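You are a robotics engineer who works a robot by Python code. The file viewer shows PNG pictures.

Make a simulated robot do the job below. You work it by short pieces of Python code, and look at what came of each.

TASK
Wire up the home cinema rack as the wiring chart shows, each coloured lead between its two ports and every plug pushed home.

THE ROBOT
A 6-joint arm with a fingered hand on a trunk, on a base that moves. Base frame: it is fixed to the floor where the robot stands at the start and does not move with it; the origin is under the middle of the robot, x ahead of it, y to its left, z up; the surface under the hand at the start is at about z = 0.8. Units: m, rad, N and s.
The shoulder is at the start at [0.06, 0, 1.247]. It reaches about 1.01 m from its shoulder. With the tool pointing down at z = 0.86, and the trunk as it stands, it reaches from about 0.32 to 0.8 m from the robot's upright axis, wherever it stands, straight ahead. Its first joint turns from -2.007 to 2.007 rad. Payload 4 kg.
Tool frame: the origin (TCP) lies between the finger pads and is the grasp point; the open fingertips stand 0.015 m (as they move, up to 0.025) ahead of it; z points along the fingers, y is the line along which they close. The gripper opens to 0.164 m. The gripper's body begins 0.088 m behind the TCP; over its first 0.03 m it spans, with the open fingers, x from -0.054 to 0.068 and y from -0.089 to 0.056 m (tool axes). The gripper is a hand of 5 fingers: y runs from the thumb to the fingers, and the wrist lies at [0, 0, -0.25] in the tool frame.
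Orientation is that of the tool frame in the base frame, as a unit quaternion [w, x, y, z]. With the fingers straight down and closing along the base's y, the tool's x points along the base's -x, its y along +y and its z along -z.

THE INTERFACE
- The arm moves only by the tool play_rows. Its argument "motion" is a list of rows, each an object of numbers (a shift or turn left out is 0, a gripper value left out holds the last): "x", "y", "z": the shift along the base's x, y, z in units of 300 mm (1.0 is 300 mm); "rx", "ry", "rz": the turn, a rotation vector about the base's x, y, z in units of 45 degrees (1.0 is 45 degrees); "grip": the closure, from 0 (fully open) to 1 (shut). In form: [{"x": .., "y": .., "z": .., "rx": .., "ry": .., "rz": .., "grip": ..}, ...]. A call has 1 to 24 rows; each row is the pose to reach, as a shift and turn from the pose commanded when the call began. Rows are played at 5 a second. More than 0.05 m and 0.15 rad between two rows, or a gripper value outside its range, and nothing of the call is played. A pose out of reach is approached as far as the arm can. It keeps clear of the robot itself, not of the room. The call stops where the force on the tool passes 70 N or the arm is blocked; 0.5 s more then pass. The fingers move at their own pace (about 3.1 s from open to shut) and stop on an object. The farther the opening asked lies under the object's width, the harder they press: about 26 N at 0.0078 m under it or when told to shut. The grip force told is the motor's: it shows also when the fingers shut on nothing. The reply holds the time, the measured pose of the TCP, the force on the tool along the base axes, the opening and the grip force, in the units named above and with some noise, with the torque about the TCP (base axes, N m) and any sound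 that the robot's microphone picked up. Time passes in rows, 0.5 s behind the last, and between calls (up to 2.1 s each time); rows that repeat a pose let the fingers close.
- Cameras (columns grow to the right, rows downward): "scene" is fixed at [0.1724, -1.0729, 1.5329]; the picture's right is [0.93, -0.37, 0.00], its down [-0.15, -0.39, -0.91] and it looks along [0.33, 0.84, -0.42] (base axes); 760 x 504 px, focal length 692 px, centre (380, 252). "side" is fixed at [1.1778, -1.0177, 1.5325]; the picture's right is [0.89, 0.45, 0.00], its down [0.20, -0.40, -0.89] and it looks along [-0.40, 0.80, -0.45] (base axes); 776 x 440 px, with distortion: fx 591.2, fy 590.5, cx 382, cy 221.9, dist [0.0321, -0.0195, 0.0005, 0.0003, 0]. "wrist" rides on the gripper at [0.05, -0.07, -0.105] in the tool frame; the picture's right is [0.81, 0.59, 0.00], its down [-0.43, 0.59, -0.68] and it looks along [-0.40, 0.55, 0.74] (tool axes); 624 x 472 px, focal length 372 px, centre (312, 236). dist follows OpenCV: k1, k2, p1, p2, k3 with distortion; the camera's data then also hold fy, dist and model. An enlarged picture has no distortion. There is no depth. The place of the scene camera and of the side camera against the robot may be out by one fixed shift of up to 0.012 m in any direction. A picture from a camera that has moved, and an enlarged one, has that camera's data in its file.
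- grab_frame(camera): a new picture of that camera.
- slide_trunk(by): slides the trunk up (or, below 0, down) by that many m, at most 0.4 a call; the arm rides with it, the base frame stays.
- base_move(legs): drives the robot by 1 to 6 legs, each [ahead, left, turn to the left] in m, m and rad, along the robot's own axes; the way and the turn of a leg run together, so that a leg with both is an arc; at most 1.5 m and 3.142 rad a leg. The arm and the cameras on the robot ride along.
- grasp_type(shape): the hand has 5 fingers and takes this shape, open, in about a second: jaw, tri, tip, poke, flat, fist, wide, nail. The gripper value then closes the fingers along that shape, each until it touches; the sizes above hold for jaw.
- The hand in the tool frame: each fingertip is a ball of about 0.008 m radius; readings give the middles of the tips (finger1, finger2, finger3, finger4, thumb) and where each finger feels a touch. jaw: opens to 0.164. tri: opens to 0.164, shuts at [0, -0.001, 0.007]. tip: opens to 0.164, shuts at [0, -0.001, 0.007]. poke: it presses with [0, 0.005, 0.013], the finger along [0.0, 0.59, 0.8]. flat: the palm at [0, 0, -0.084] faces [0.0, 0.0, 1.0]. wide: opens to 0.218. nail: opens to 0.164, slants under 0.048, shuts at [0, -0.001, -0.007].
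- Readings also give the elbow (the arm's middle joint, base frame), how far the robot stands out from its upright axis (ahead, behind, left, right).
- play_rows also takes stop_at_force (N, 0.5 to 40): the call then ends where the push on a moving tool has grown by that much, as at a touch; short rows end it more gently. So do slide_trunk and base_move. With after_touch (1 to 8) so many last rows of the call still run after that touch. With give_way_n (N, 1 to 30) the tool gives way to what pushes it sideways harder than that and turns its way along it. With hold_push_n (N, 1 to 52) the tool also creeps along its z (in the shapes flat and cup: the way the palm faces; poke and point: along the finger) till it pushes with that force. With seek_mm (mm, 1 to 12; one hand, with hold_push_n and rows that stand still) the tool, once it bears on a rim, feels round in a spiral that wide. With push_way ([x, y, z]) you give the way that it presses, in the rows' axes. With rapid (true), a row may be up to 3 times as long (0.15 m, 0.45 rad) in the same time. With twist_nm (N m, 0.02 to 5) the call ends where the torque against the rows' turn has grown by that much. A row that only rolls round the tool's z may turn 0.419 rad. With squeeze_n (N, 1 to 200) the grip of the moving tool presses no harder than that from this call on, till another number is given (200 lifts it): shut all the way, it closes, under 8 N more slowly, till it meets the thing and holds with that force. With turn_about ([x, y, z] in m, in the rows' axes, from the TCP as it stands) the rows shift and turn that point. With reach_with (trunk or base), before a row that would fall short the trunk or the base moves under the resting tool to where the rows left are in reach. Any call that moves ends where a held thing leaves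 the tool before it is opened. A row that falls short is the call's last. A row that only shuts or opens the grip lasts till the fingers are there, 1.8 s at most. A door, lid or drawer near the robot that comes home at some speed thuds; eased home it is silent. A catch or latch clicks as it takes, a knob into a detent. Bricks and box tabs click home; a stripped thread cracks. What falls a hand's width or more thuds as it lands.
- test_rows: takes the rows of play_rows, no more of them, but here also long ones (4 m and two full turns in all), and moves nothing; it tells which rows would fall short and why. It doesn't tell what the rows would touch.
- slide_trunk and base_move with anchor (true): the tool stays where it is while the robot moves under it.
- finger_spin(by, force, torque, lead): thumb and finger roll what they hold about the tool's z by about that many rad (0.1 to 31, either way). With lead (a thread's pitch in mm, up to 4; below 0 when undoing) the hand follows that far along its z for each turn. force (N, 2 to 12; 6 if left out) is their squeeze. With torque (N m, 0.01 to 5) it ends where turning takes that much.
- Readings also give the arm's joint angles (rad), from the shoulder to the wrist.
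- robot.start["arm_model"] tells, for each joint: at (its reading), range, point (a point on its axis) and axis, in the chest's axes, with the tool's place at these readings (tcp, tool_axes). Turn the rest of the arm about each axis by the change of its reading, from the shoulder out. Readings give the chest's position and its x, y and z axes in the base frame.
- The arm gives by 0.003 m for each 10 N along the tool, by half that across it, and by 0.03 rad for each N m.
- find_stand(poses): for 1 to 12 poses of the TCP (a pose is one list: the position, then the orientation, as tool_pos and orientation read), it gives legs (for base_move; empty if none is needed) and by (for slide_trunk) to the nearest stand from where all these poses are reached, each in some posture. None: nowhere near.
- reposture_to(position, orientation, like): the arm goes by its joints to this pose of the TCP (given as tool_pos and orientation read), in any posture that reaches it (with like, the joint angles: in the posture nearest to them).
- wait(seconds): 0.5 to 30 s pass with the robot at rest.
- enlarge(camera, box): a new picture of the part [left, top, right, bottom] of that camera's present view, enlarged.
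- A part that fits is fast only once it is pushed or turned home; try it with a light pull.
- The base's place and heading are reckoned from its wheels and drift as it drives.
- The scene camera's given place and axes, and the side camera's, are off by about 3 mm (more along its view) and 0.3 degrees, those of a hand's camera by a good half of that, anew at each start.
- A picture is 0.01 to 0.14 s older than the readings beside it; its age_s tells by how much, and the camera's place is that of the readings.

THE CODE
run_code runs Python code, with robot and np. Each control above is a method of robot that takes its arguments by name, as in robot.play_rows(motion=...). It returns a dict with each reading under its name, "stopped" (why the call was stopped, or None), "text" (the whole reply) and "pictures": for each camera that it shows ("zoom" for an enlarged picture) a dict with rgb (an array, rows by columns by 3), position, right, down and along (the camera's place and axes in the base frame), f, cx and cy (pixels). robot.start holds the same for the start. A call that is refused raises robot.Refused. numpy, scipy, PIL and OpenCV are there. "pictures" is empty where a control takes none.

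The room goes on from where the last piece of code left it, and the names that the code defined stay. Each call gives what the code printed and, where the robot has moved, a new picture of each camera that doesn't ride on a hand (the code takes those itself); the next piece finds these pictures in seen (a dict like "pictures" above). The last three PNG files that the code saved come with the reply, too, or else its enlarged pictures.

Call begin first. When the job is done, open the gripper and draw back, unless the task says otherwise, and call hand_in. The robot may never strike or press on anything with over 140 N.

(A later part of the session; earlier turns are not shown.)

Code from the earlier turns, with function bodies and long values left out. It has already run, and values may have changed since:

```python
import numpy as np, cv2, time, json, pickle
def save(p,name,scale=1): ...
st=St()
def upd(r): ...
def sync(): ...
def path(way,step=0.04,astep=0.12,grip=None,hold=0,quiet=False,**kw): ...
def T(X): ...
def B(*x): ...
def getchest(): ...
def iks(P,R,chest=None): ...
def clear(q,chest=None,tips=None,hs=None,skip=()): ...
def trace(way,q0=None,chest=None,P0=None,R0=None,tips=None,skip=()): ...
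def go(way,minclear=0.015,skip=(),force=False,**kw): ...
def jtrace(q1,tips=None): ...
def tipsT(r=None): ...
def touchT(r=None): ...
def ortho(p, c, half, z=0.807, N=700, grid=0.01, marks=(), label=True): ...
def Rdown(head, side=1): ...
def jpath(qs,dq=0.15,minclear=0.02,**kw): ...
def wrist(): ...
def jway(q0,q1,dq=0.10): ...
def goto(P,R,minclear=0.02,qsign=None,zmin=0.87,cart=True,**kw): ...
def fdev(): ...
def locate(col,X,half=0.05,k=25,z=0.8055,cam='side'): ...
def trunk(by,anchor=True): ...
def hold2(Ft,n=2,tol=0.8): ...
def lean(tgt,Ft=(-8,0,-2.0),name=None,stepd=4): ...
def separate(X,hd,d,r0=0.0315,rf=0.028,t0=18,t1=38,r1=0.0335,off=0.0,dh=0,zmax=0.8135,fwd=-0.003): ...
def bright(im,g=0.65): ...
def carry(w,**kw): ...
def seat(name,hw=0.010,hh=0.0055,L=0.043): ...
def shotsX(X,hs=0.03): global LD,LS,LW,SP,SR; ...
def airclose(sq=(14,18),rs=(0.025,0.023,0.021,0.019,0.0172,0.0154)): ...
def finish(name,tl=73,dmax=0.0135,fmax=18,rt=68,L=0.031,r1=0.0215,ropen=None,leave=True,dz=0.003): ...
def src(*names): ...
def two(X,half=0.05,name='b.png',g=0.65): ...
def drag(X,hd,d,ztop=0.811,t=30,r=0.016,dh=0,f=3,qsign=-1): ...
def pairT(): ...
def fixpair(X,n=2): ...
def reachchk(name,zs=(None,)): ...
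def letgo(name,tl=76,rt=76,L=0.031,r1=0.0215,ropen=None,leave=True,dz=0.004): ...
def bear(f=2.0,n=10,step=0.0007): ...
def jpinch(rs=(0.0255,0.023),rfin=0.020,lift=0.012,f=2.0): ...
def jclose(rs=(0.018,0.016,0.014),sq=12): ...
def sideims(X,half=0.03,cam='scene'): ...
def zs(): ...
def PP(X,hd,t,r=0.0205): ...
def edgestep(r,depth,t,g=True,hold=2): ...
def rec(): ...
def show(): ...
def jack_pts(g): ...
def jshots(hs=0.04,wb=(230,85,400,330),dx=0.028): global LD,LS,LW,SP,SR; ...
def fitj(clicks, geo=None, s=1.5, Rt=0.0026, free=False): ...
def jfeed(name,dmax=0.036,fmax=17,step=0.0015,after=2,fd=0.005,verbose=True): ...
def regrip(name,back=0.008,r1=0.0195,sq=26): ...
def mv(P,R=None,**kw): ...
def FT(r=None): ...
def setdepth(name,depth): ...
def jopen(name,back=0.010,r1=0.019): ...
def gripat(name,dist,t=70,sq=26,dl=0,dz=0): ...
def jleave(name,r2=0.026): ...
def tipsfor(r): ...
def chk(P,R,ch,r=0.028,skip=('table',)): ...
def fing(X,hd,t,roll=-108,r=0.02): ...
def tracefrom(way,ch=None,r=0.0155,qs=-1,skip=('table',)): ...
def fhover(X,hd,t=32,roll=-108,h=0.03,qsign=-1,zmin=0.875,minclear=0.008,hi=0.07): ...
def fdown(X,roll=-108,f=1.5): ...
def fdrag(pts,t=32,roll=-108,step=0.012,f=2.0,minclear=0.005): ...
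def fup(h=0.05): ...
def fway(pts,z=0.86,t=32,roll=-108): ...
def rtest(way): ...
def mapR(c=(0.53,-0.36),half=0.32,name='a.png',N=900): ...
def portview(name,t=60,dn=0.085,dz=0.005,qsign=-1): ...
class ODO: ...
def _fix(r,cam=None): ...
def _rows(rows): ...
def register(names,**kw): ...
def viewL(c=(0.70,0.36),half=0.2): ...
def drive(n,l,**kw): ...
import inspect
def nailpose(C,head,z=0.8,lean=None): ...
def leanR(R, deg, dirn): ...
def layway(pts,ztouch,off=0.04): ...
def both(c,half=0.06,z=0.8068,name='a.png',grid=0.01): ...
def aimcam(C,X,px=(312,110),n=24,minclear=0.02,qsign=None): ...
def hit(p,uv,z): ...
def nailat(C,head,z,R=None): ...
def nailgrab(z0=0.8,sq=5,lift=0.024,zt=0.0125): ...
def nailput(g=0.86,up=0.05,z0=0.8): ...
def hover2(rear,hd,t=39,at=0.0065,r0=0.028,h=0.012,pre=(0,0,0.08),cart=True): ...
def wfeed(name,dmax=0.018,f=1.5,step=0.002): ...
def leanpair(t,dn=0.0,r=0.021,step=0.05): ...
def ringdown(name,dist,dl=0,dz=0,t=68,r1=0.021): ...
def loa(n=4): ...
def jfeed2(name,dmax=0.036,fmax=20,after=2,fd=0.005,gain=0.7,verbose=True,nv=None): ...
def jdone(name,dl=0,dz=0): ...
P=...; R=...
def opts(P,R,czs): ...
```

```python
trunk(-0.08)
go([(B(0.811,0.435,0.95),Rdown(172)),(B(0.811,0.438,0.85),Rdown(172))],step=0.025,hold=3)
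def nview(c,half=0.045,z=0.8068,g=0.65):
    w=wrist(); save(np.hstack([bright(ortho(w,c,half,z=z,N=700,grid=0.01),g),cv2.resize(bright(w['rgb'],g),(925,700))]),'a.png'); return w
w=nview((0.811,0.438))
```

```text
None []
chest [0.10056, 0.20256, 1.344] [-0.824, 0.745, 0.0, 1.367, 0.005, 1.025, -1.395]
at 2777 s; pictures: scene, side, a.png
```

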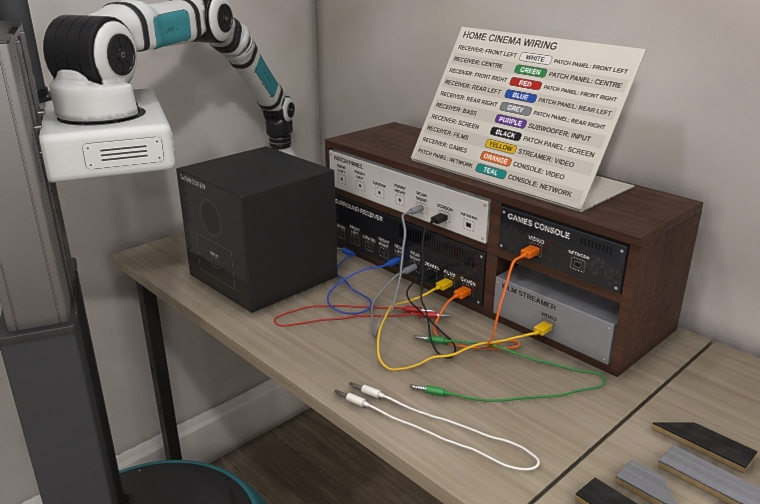

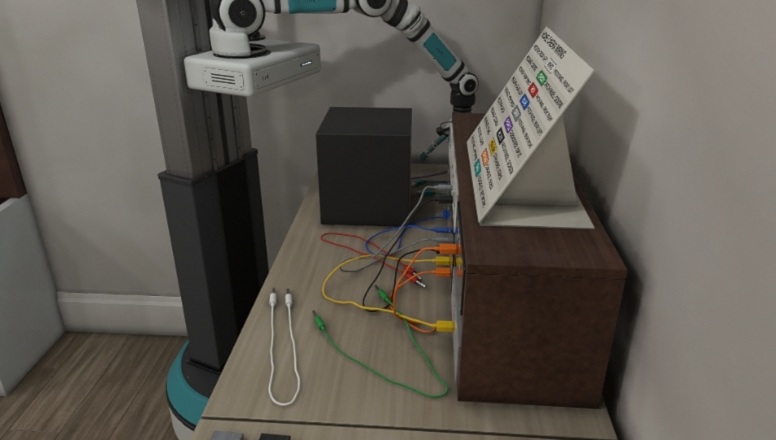

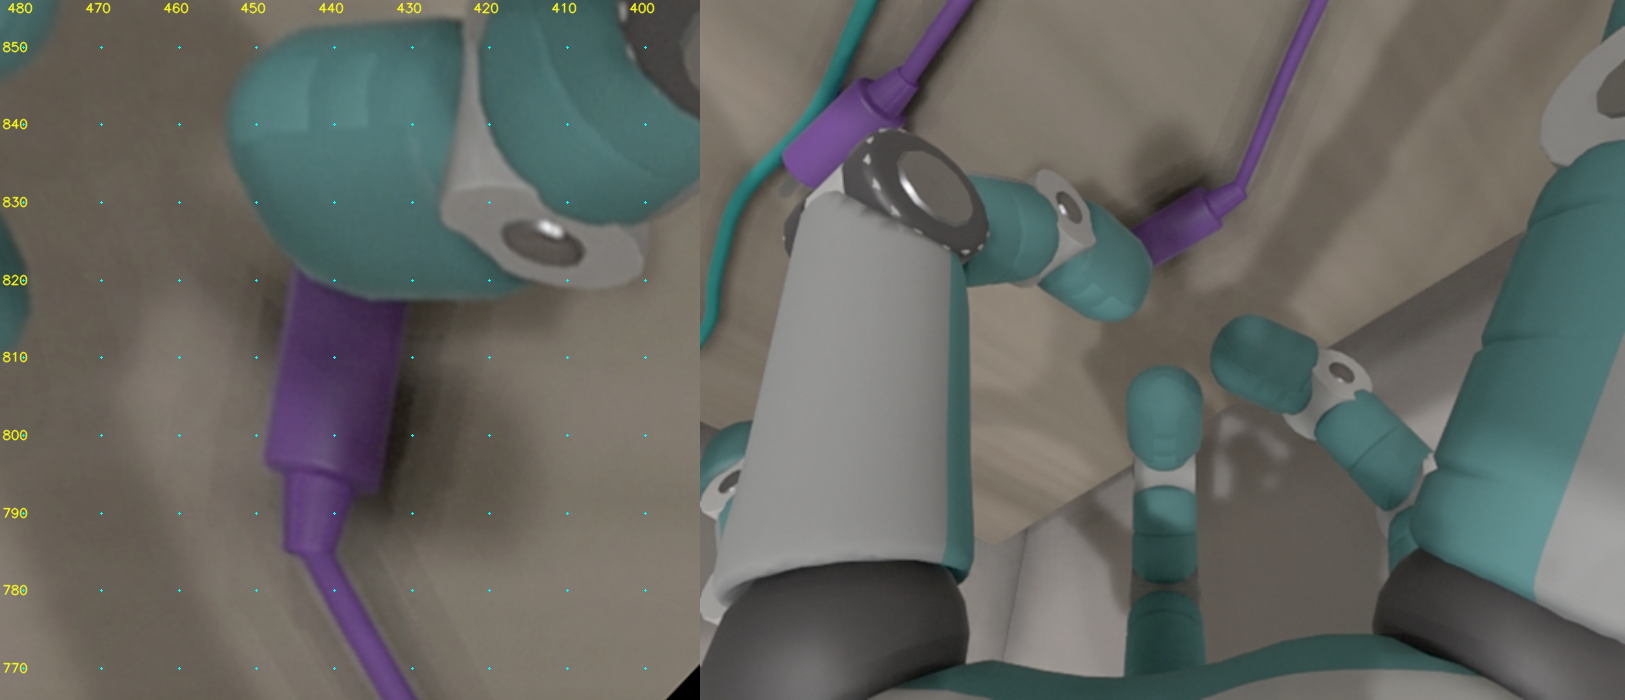

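```python
print(nailat((0.8095,0.439),171,0.83))
nailgrab(0.8)
r=upd(robot.play_rows(motion=[{'grip':1.0}]*2,squeeze_n=9)); print(r['opening'],r['grip_force'],touchT()); sync()
way=[(B(0.80,0.44,1.0),Rdown(171)),(B(0.76,0.43,1.2),leanR(Rdown(165),8,20))]
print(trace(way)); r=path(way,step=0.015,hold=2,quiet=True); print(r['stopped'],list(touchT()),FT().round(1))
trunk(0.1,anchor=False); w=wrist(); save(cv2.resize(bright(w['rgb']),(925,700)),'a.png'); print(T(st.P))
```

```text
[-0.0007  0.0008]
down [-0.4 -0.1  3. ] [0.8102 0.8073 0.8076 0.8107 0.8072] [2, 3, 5]
0.0135 5.0 [-0.  -0.1  3.3] [1, 2, 3, 4, 5] None
0.0136 5.8 [0.  0.1 0.1] {2: [0.8002, 0.4466, 0.8297], 3: [0.8165, 0.4447, 0.8301], 5: [0.8063, 0.4322, 0.8304]} None
0.0134 8.8 {2: [0.8003, 0.4466, 0.8305], 3: [0.8163, 0.4451, 0.8296], 5: [0.8057, 0.4325, 0.8298]}
{'q': array([-0.91,  0.55,  0.  ,  1.57, -0.03,  0.88, -0.77]), 'margin': 0.53, 'maxstep': 0.05, 'err': 0.0, 'clear': {'table': (0.029, 'tip'), 'lwall': (0.052, 'wrist')}}
None [2, 3, 5] [-0.1  0.1 -0.1]
None []
chest [0.10005, 0.20395, 1.4401] [-0.904, 0.538, 0.0, 1.573, -0.028, 0.892, -0.773]
[0.762  0.4295 1.3   ]
at 2800 s; pictures: scene, side, a.png
```

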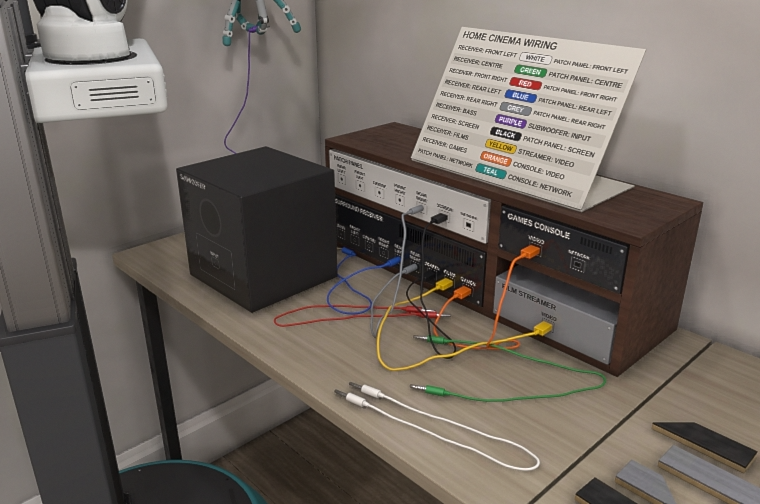

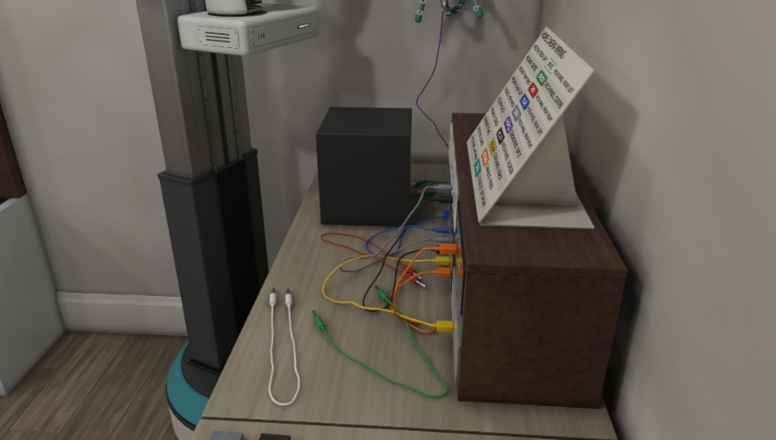

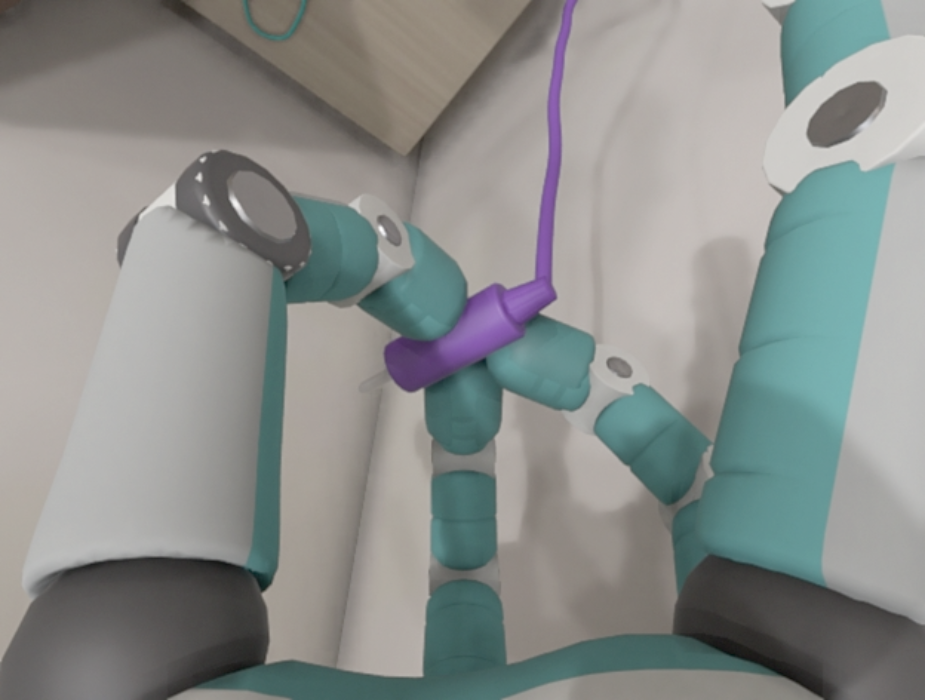

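```python
way=[(B(0.77,0.40,1.45),leanR(Rdown(160),18,20)),(B(0.74,0.37,1.58),leanR(Rdown(150),28,20)),(B(0.745,0.30,1.60),leanR(Rdown(140),30,15))]
print(trace(way)); r=path(way,step=0.012,hold=10,quiet=True); print(r['stopped'],list(touchT()),FT().round(1))
two((0.72,0.3,0.95),0.2)
```

```text
{'q': array([-0.72, -0.06,  0.  ,  1.67, -0.04,  1.01, -0.52]), 'margin': 0.26, 'maxstep': 0.04, 'err': 0.0, 'clear': {}}
None [2, 3, 5] [ 0.2 -0.1 -0.4]
at 2810 s; pictures: scene, side, b.png
```

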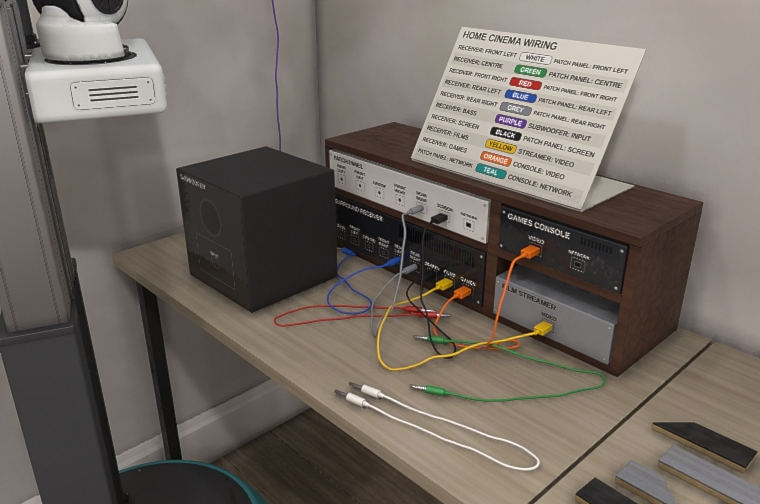

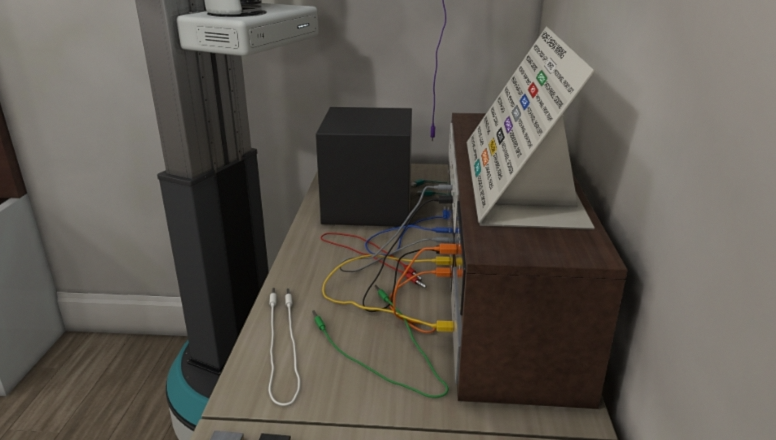

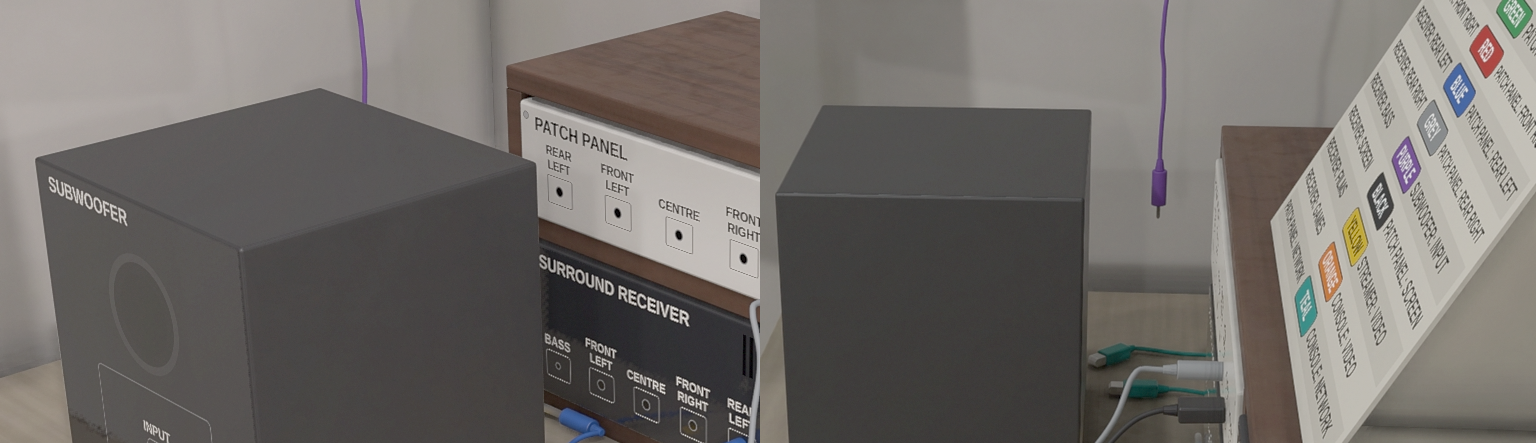

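```python
way=[(B(0.745,0.10,1.60),leanR(Rdown(130),30,0)),(B(0.73,-0.02,1.60),leanR(Rdown(115),30,-15)),(B(0.62,-0.08,1.58),leanR(Rdown(90),26,-25)),(B(0.54,-0.22,1.56),leanR(Rdown(20),26,-45)),(B(0.53,-0.40,1.53),leanR(Rdown(-60),26,-55)),(B(0.53,-0.57,1.50),leanR(Rdown(-85),32,-60))]
for i in range(1,len(way)+1): print(trace(way[:i]))
```

```text
{'q': array([-0.32, -0.13,  0.  ,  1.75,  0.04,  1.  , -0.77]), 'margin': 0.18, 'maxstep': 0.04, 'err': 0.0, 'clear': {}}
{'q': array([-0.1 , -0.12,  0.  ,  1.73,  0.01,  1.  , -0.72]), 'margin': 0.18, 'maxstep': 0.04, 'err': 0.0, 'clear': {}}
{'q': array([ 0.1 , -0.3 ,  0.  ,  1.93,  0.03,  1.06, -0.5 ]), 'margin': 0.01, 'maxstep': 0.04, 'err': 0.0, 'clear': {}}
{'q': array([ 0.45, -0.24,  0.  ,  1.93,  0.03,  1.  ,  0.37]), 'margin': 0.01, 'maxstep': 0.04, 'err': 0.0, 'clear': {}}
{'q': array([0.67, 0.16, 0.  , 1.58, 0.05, 0.95, 1.54]), 'margin': 0.01, 'maxstep': 0.05, 'err': 0.0, 'clear': {}}
{'q': array([0.79, 0.57, 0.  , 1.11, 0.09, 0.91, 1.84]), 'margin': 0.01, 'maxstep': 0.07, 'err': 0.0, 'clear': {}}
at 2810 s; pictures: none, as the robot has not moved
```

```python
way=[(B(0.745,0.10,1.59),leanR(Rdown(130),30,0)),(B(0.73,-0.02,1.57),leanR(Rdown(115),27,-15)),(B(0.62,-0.07,1.545),leanR(Rdown(90),18,-25)),(B(0.54,-0.16,1.535),leanR(Rdown(35),17,-40)),(B(0.53,-0.40,1.52),leanR(Rdown(-60),24,-55)),(B(0.53,-0.57,1.49),leanR(Rdown(-85),30,-60))]
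tr=trace(way); print(tr); assert tr['margin']>0.05
r=path(way,step=0.012,astep=0.08,hold=12,quiet=True); print(r['stopped'],list(touchT()),FT().round(1))
mapR()
```

```text
{'q': array([0.79, 0.6 , 0.  , 1.09, 0.08, 0.94, 1.85]), 'margin': 0.06, 'maxstep': 0.07, 'err': 0.0, 'clear': {}}
None [2, 3, 5] [ 0.1 -0.  -0.5]
at 2834 s; pictures: scene, side, a.png
```

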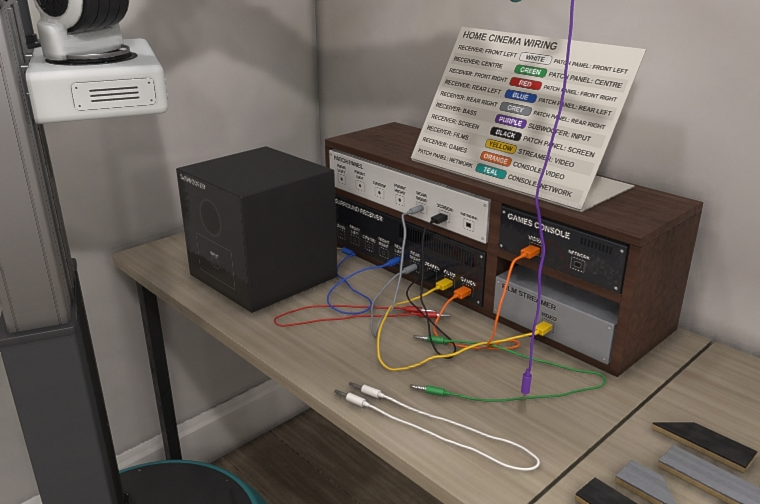

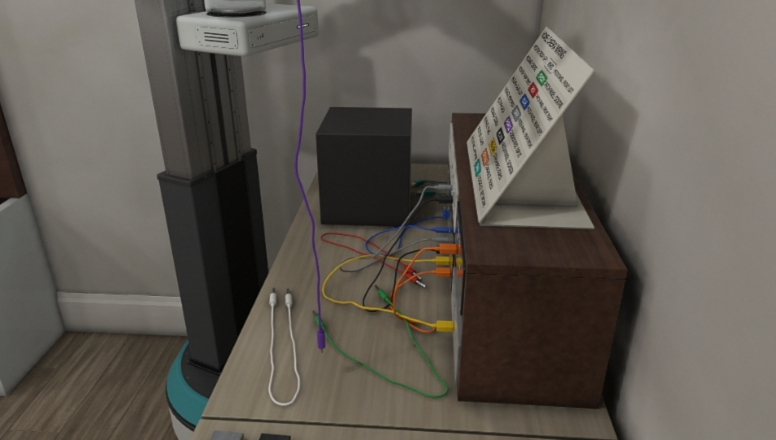

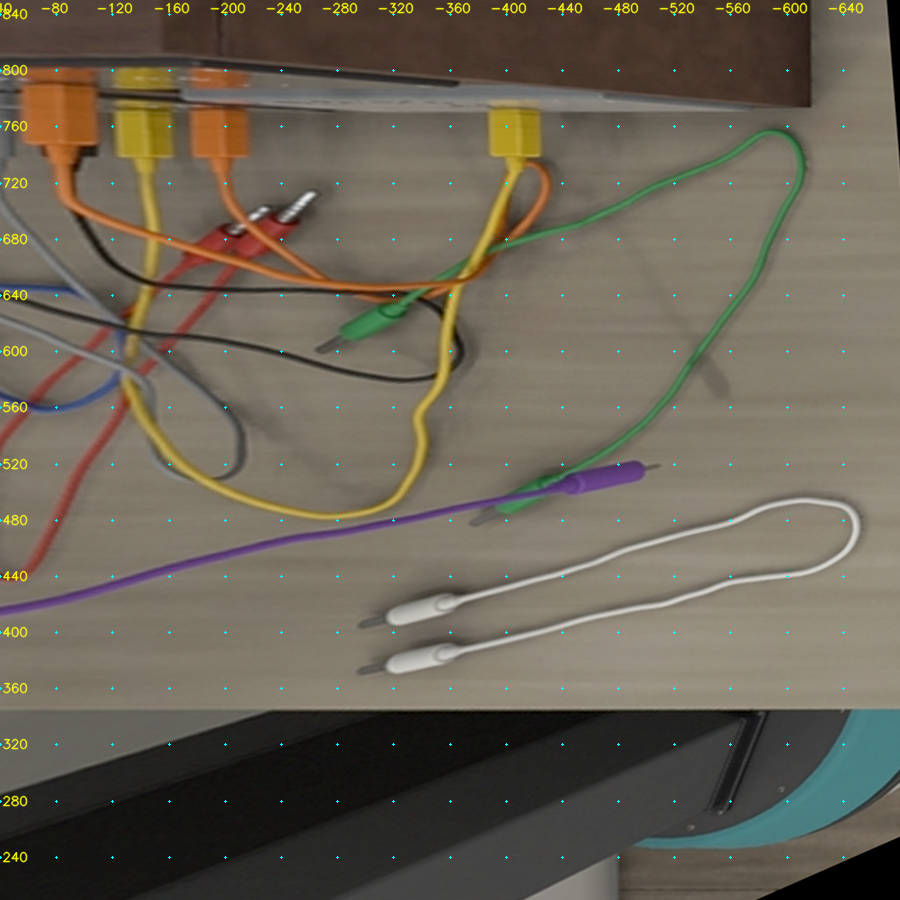

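```python
way=[(B(0.485,-0.575,1.485),leanR(Rdown(-88),28,-65))]
path(way,step=0.008,hold=10,quiet=True)
way=[(B(0.48,-0.57,1.445),leanR(Rdown(-88),26,-65)),(B(0.475,-0.46,1.385),leanR(Rdown(-88),15,-65)),(B(0.465,-0.34,1.26),leanR(Rdown(-88),4,-60)),(B(0.455,-0.25,1.12),Rdown(-88))]
tr=trace(way); print(tr); assert tr['margin']>0.05
r=path(way,step=0.012,astep=0.08,hold=2,quiet=True); print(r['stopped'],list(touchT()),FT().round(1))
drive(0.0,0.17,anchor=True); print(T(st.P),st.r['joint angles'])
mapR()
```

```text
{'q': array([ 0.63,  0.58,  0.  ,  2.11, -0.  ,  0.46,  2.1 ]), 'margin': 0.46, 'maxstep': 0.06, 'err': 0.0, 'clear': {}}
None [2, 3, 5] [-0.1 -0.1 -0.1]
None [] [-0.062, 0.1597, -0.009]
[ 0.4512 -0.2529  1.1199] [0.401, 0.785, 0.0, 1.686, 0.007, 0.674, 2.318]
at 2855 s; pictures: scene, side, a.png
```

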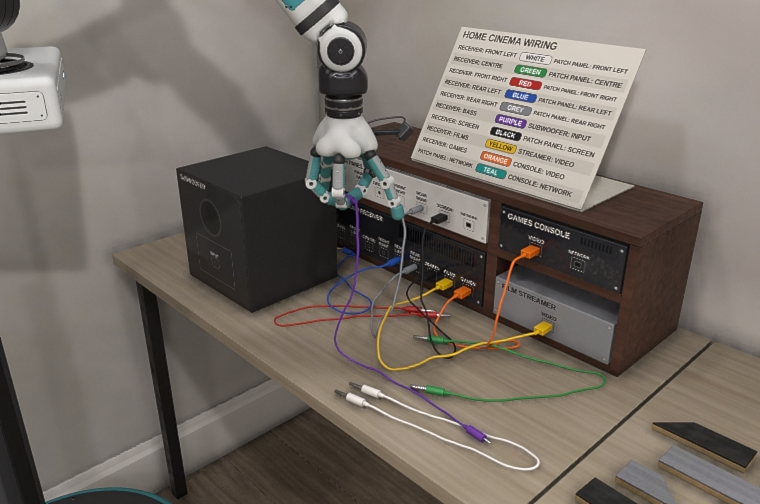

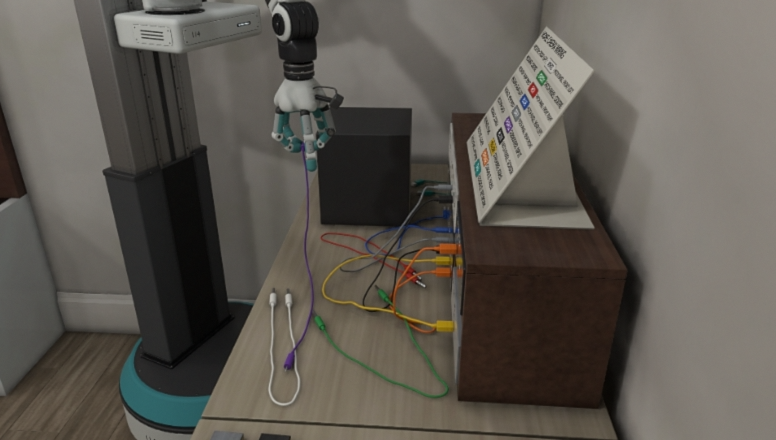

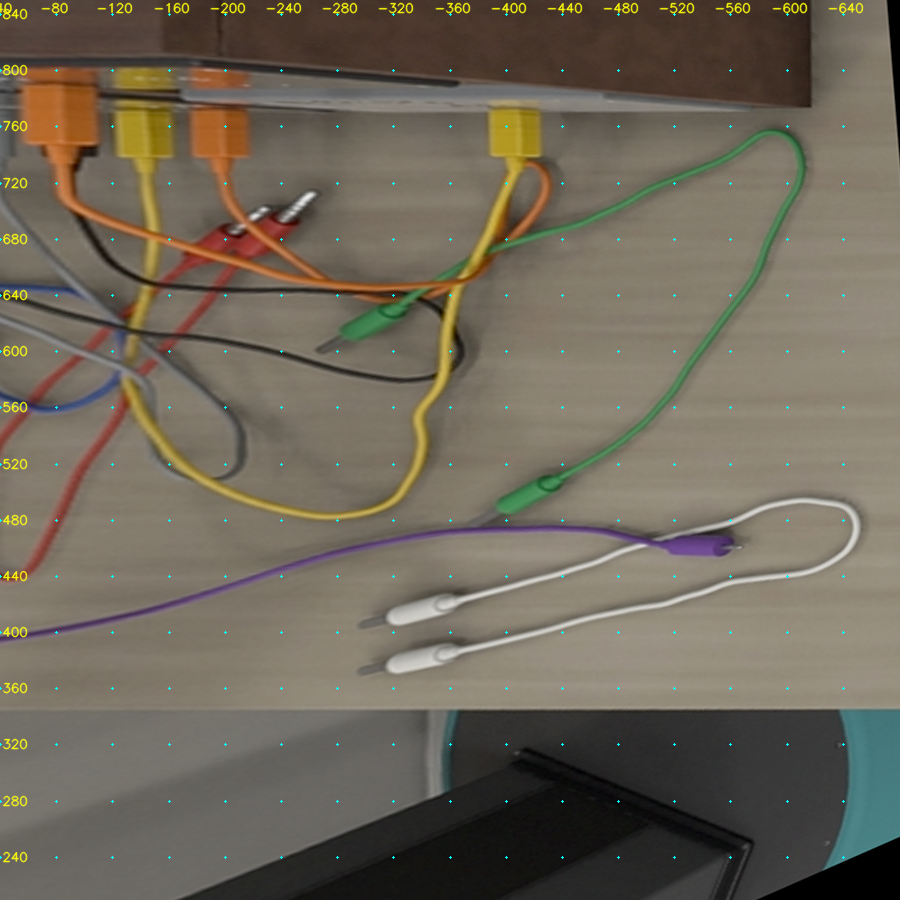

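```python
way=[(B(0.47,-0.16,1.0),Rdown(-85)),(B(0.445,-0.11,0.9),leanR(Rdown(-80),3,150)),(B(0.42,-0.10,0.85),leanR(Rdown(-80),0.01,150))]
tr=trace(way); print(tr); assert tr['margin']>0.05
r=path(way,step=0.012,astep=0.08,hold=2,quiet=True); print(r['stopped'],list(touchT()),FT().round(1))
mapR(); print(tipsT())
```

```text
{'q': array([ 0.2 ,  1.3 ,  0.  ,  1.72, -0.01,  0.11,  2.4 ]), 'margin': 0.57, 'maxstep': 0.06, 'err': 0.0, 'clear': {'table': (0.037, 'tip'), 'sub': (0.029, 'tip')}}
None [2, 3, 5] [ 0.2 -0.1 -0.2]
[[ 0.4648 -0.1811  0.8468]
 [ 0.4114 -0.1093  0.8592]
 [ 0.4082 -0.0933  0.8596]
 [ 0.433  -0.0064  0.8458]
 [ 0.4341 -0.0976  0.8603]]
at 2862 s; pictures: scene, side, a.png
```

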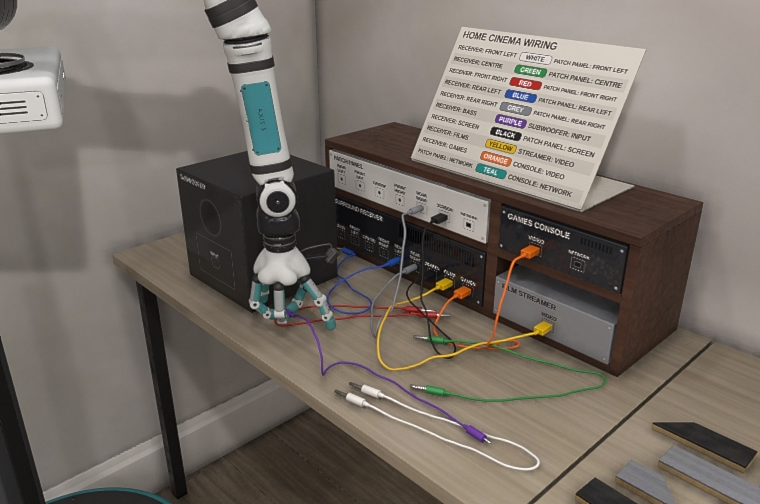

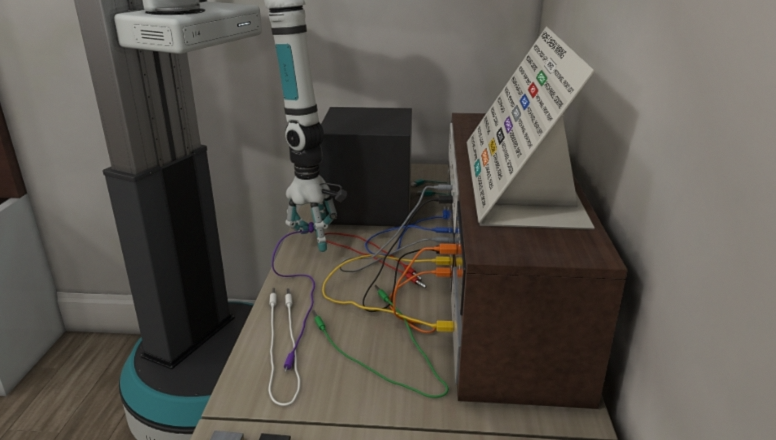

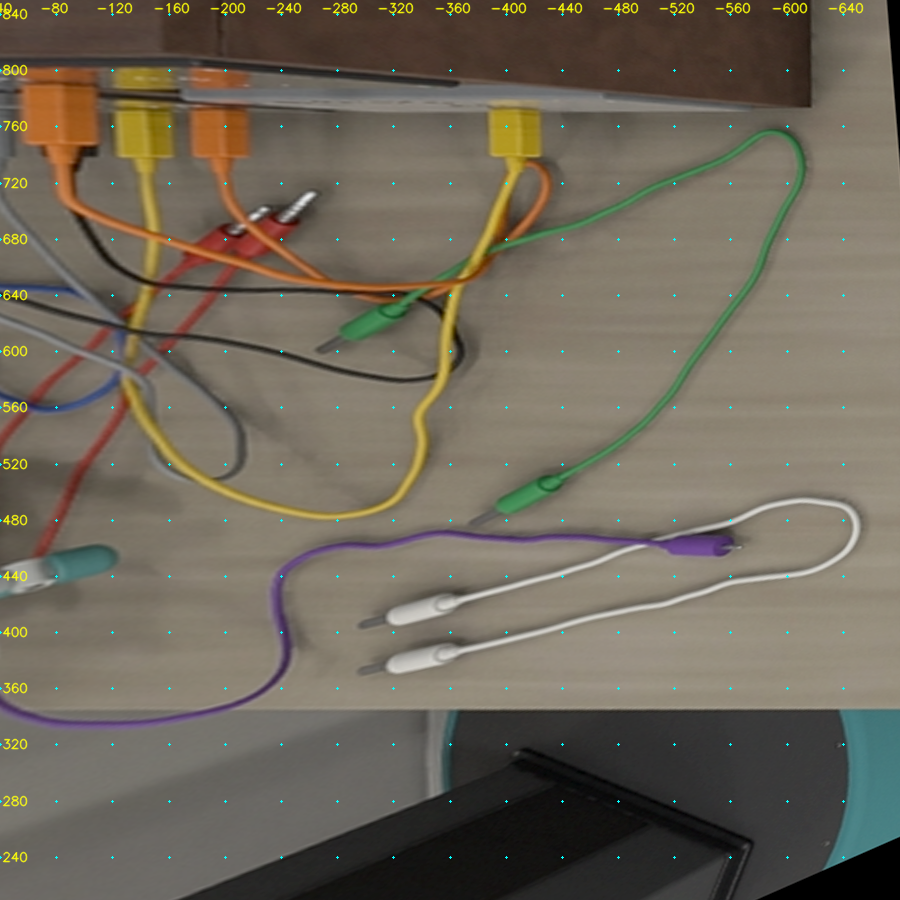

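```python
way=[(B(0.47,-0.09,0.875),Rdown(-80)),(B(0.50,-0.095,0.875),Rdown(-80)),(B(0.46,-0.125,0.85),Rdown(-85))]
tr=trace(way); print(tr); assert tr['margin']>0.05
r=path(way,step=0.008,astep=0.08,hold=2,quiet=True); print(r['stopped'],list(touchT()),FT().round(1))
two((0.42,-0.18,0.82),0.12); print(tipsT())
```

```text
{'q': array([ 0.2 ,  1.34,  0.  ,  1.57, -0.  ,  0.23,  2.48]), 'margin': 0.52, 'maxstep': 0.05, 'err': 0.0, 'clear': {'table': (0.037, 'tip'), 'sub': (0.019, 'tip')}}
None [2, 3, 5] [-0.2 -0.3  0.2]
[[ 0.4976 -0.2088  0.8459]
 [ 0.451  -0.1323  0.8581]
 [ 0.4493 -0.1161  0.8585]
 [ 0.482  -0.0319  0.8446]
 [ 0.4747 -0.1228  0.8592]]
at 2866 s; pictures: scene, side, b.png
```

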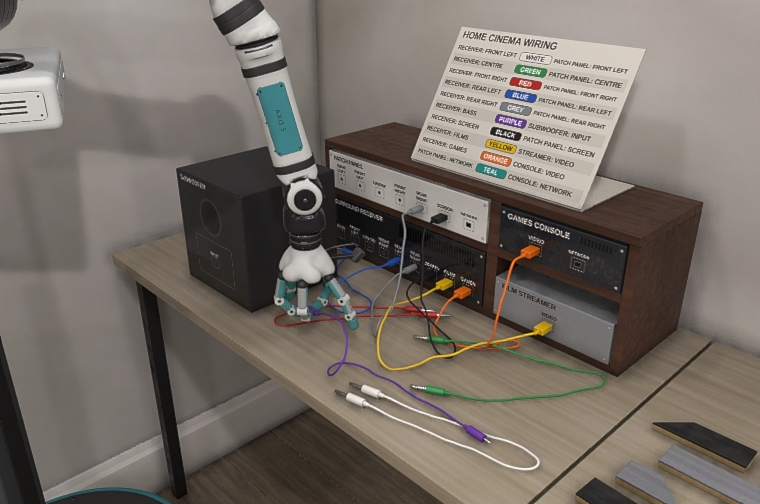

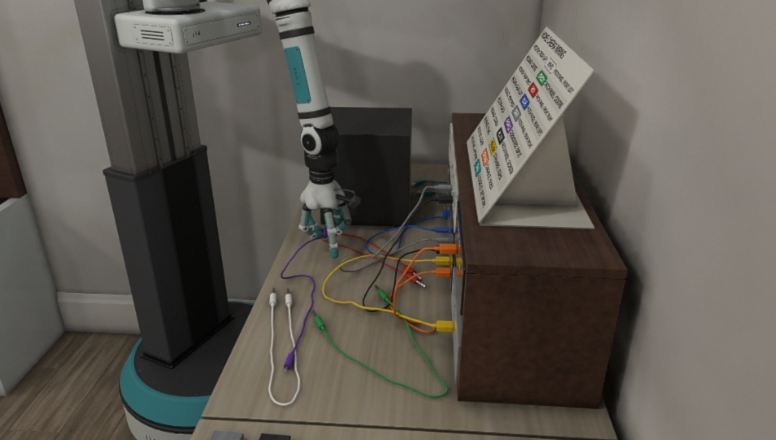

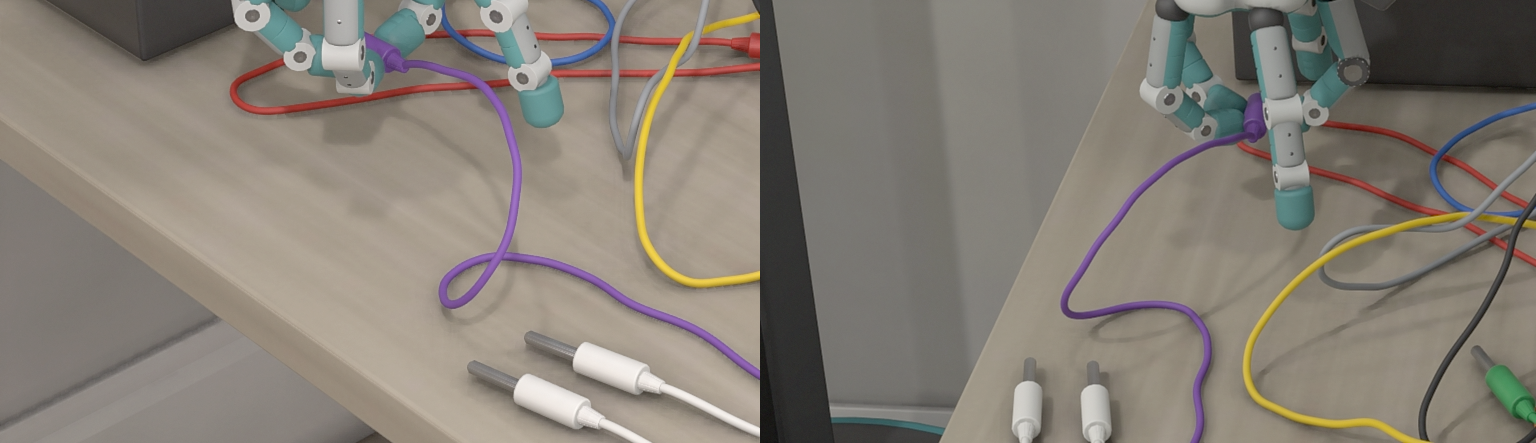

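```python
mv(B(0.448,-0.135,0.84),step=0.006)
nailput(up=0.14)
mapR((0.53,-0.3),0.3,name='b.png')
way=[(B(0.47,-0.12,1.2),Rdown(-60)),(B(0.56,0.15,1.22),Rdown(-10)),(B(0.66,0.40,1.15),Rdown(20))]
tr=trace(way); print(tr)
go(way,step=0.035,hold=2)
viewL((0.72,0.33),0.15)
```

```text
down [ 0.4 -0.4  3.6] [0.808  0.82   0.8205 0.8068 0.8212] [1, 2, 3, 4, 5]
0.0222 [1, 4, 5] None
[]
{'q': array([-0.79,  0.96,  0.  ,  1.26, -0.  ,  0.93,  1.63]), 'margin': 0.49, 'maxstep': 0.07, 'err': 0.0, 'clear': {'sub': (0.029, 'tip'), 'lwall': (0.039, 'cam')}}
at 2887 s; pictures: scene, side, b.png, a.png
```

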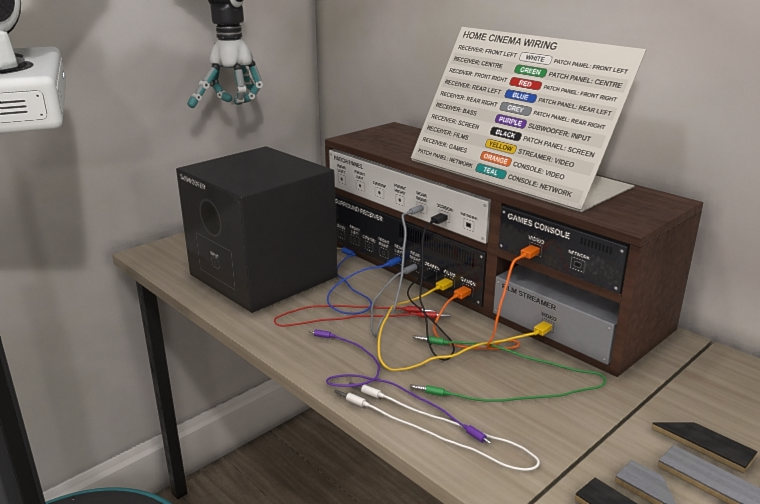

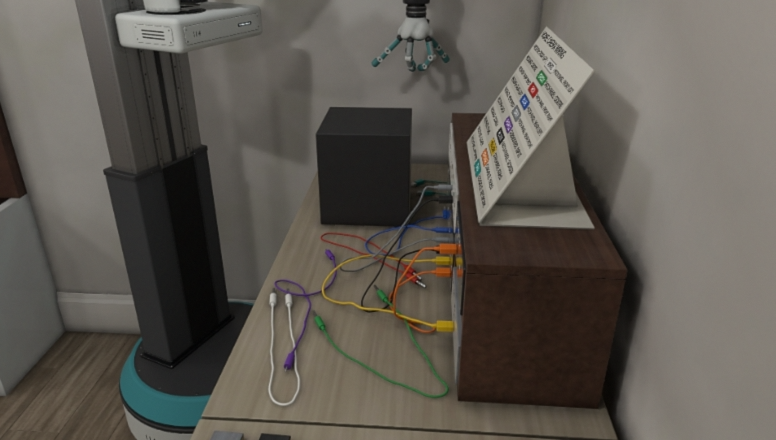

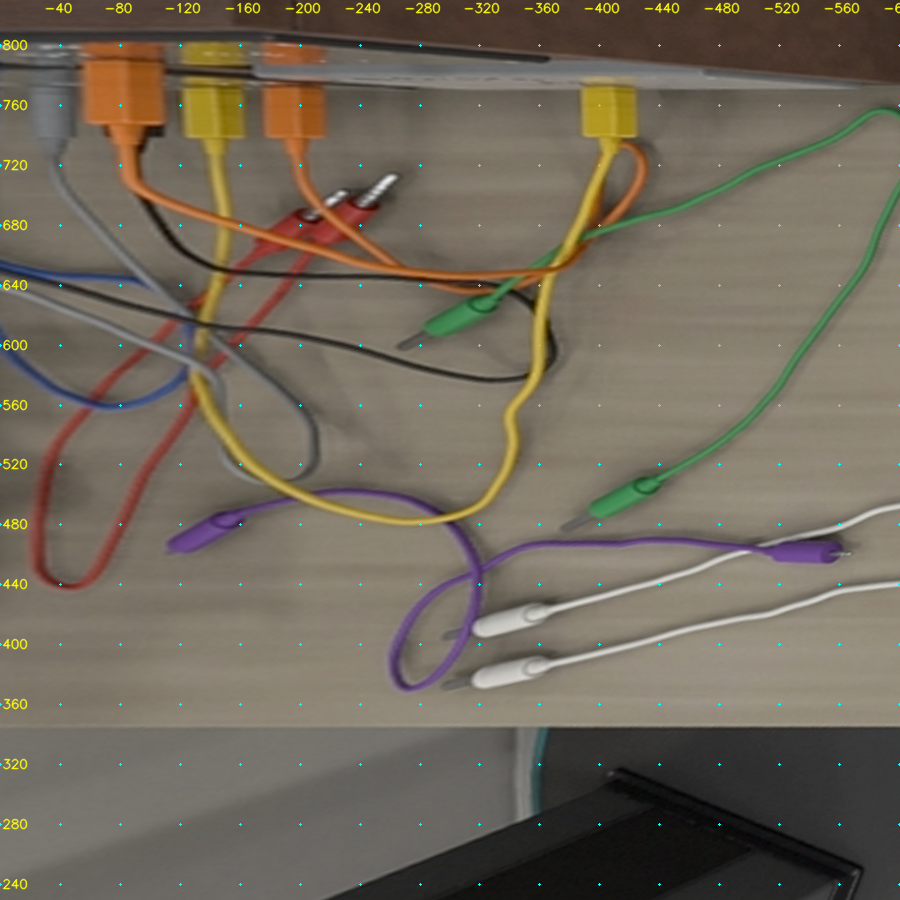

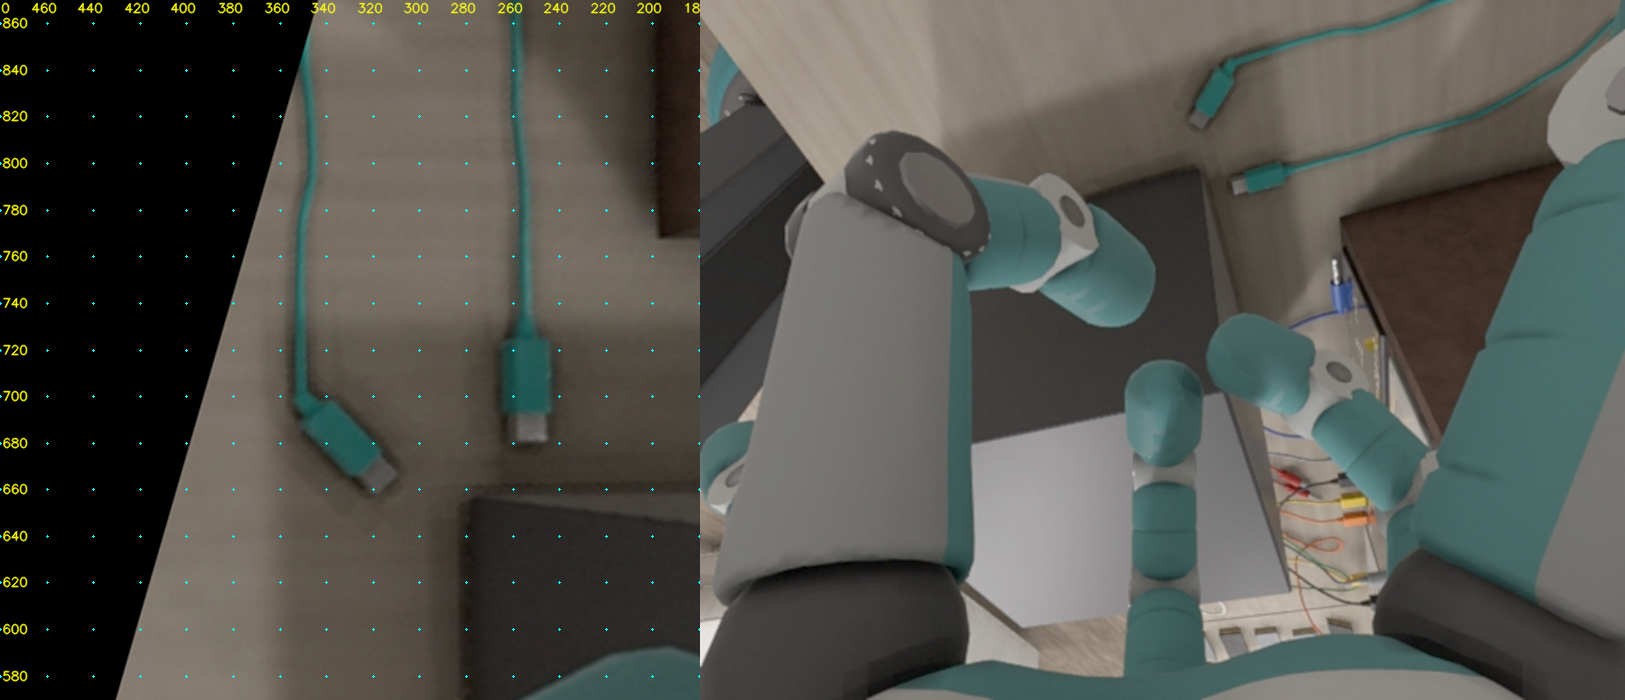

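```python
upd(robot.play_rows(motion=[{'grip':0.79}]*3,squeeze_n=200)); sync(); print(st.r['opening'])
trunk(-0.14)
for head,ln in ((30,0.01),(30,5),(25,5),(30,8)):
    R=leanR(Rdown(head),ln,-70); print(head,ln); opts(B(0.684,0.336,0.803),R,(1.30,))
opts(B(0.715,0.41,0.803),Rdown(0),(1.30,1.26))
```

```text
0.0343
None []
chest [-0.06048, 0.15698, 1.3023] [-0.784, 0.75, 0.0, 1.248, -0.002, 1.143, 1.623]
30 0.01
1.3 [(0.67, [-0.68, 1.39, 0.0, 1.01, -0.0, 0.74, 1.34], {'sub': (-0.003, 'fore')})]
30 5
1.3 [(0.67, [-0.72, 1.39, 0.0, 1.01, -0.13, 0.74, 1.47], {'sub': (0.004, 'knuckle')})]
25 5
1.3 [(0.67, [-0.72, 1.39, 0.0, 1.01, -0.13, 0.74, 1.56], {'sub': (-0.002, 'knuckle')})]
30 8
1.3 [(0.66, [-0.74, 1.39, 0.0, 1.01, -0.21, 0.75, 1.55], {'sub': (0.003, 'knuckle')})]
1.3 [(0.42, [-0.77, 1.63, 0.0, 0.52, -0.0, 0.99, 1.96], {'sub': (0.053, 'fore'), 'lwall': (0.043, 'cam')})]
1.26 [(0.45, [-0.77, 1.49, 0.0, 0.68, -0.0, 0.97, 1.96], {'sub': (0.056, 'fore'), 'lwall': (0.042, 'cam')})]
at 2892 s; pictures: scene, side
```

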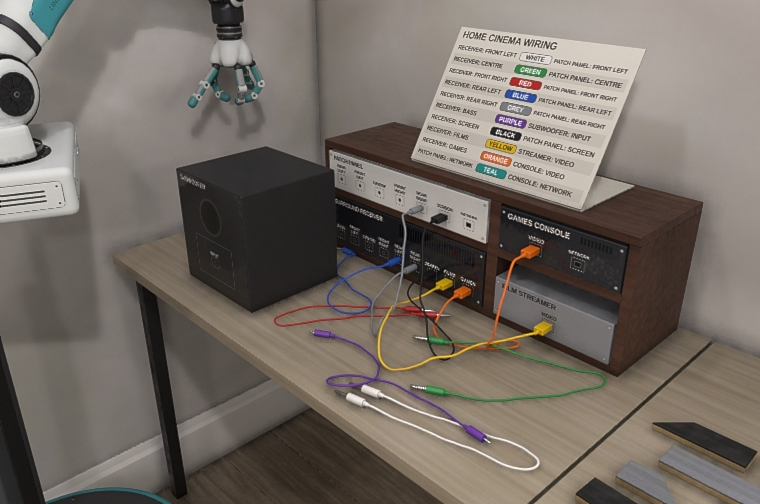

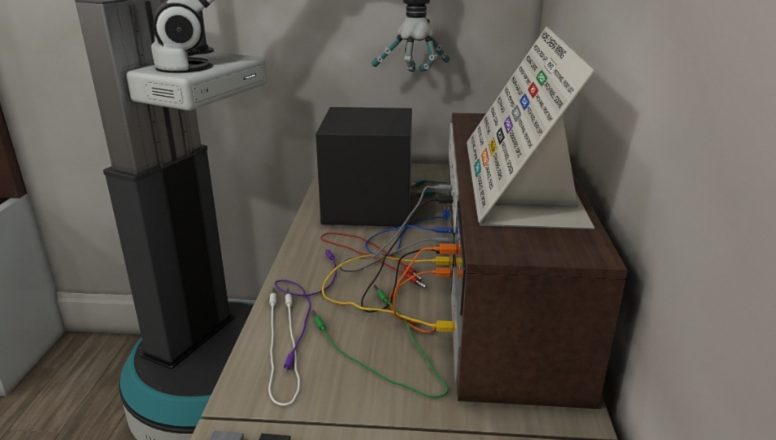

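```python
upd(robot.play_rows(motion=[{'grip':0.87}]*3,squeeze_n=200)); sync()
R=leanR(Rdown(5),0.01,-70)
opts(B(0.722,0.352,0.803),R,(1.30,1.26)); opts(B(0.745,0.42,0.803),R,(1.30,1.26))
way=[(B(0.72,0.38,1.0),R),(B(0.722,0.356,0.84),R)]; print(trace(way))
```

```text
1.3 [(0.5, [-0.69, 1.55, 0.0, 0.68, -0.0, 0.91, 1.79], {'sub': (0.013, 'fore')})]
1.26 [(0.51, [-0.69, 1.43, 0.0, 0.81, -0.0, 0.91, 1.79], {'sub': (0.013, 'fore')})]
1.3 []
1.26 []
{'q': array([-0.69,  1.45,  0.  ,  0.78, -0.  ,  0.91,  1.79]), 'margin': 0.29, 'maxstep': 0.05, 'err': 0.0, 'clear': {'table': (0.039, 'tip'), 'sub': (0.029, 'knuckle'), 'lwall': (0.043, 'cam')}}
at 2894 s; pictures: scene, side
```

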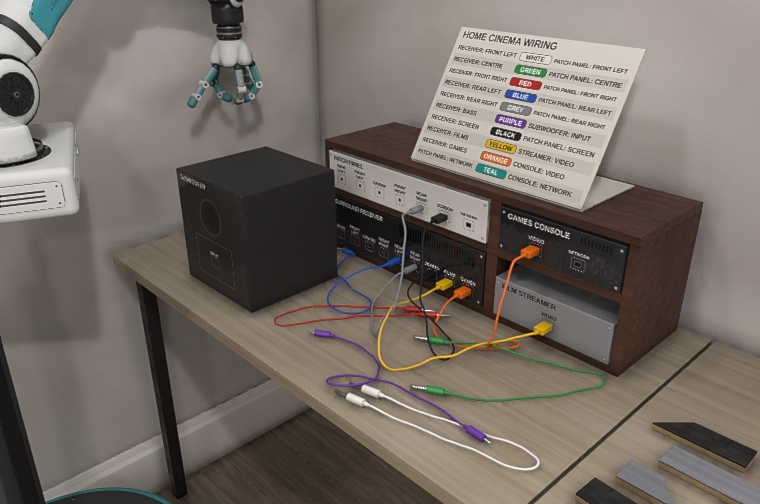

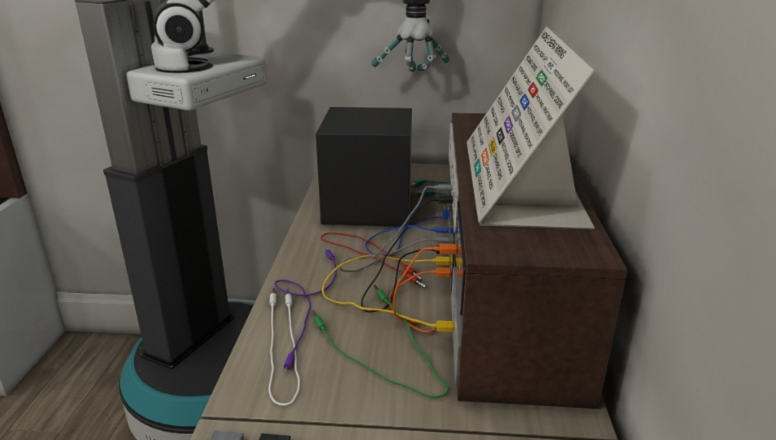

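```python
drive(0.09,0.19,anchor=True); trunk(0.04)
opts(B(0.725,0.352,0.803),R,(1.34,)); opts(B(0.75,0.42,0.803),R,(1.34,))
go([(B(0.72,0.38,1.0),R),(B(0.725,0.354,0.845),R)],step=0.02,hold=3,minclear=0.01)
w=nview((0.71,0.345),0.05,z=0.804)
```

```text
None [] [0.0109, 0.2116, -0.013]
None []
chest [0.01209, 0.21116, 1.3396] [-0.81, 0.559, 0.0, 1.676, -0.003, 0.906, 1.649]
1.34 [(0.83, [-0.69, 1.38, 0.0, 1.18, -0.0, 0.58, 1.79], {'sub': (0.023, 'fore')})]
1.34 [(0.67, [-0.78, 1.5, 0.0, 0.9, -0.0, 0.74, 1.88], {'sub': (0.078, 'fore'), 'lwall': (0.03, 'cam')})]
at 2903 s; pictures: scene, side, a.png
```

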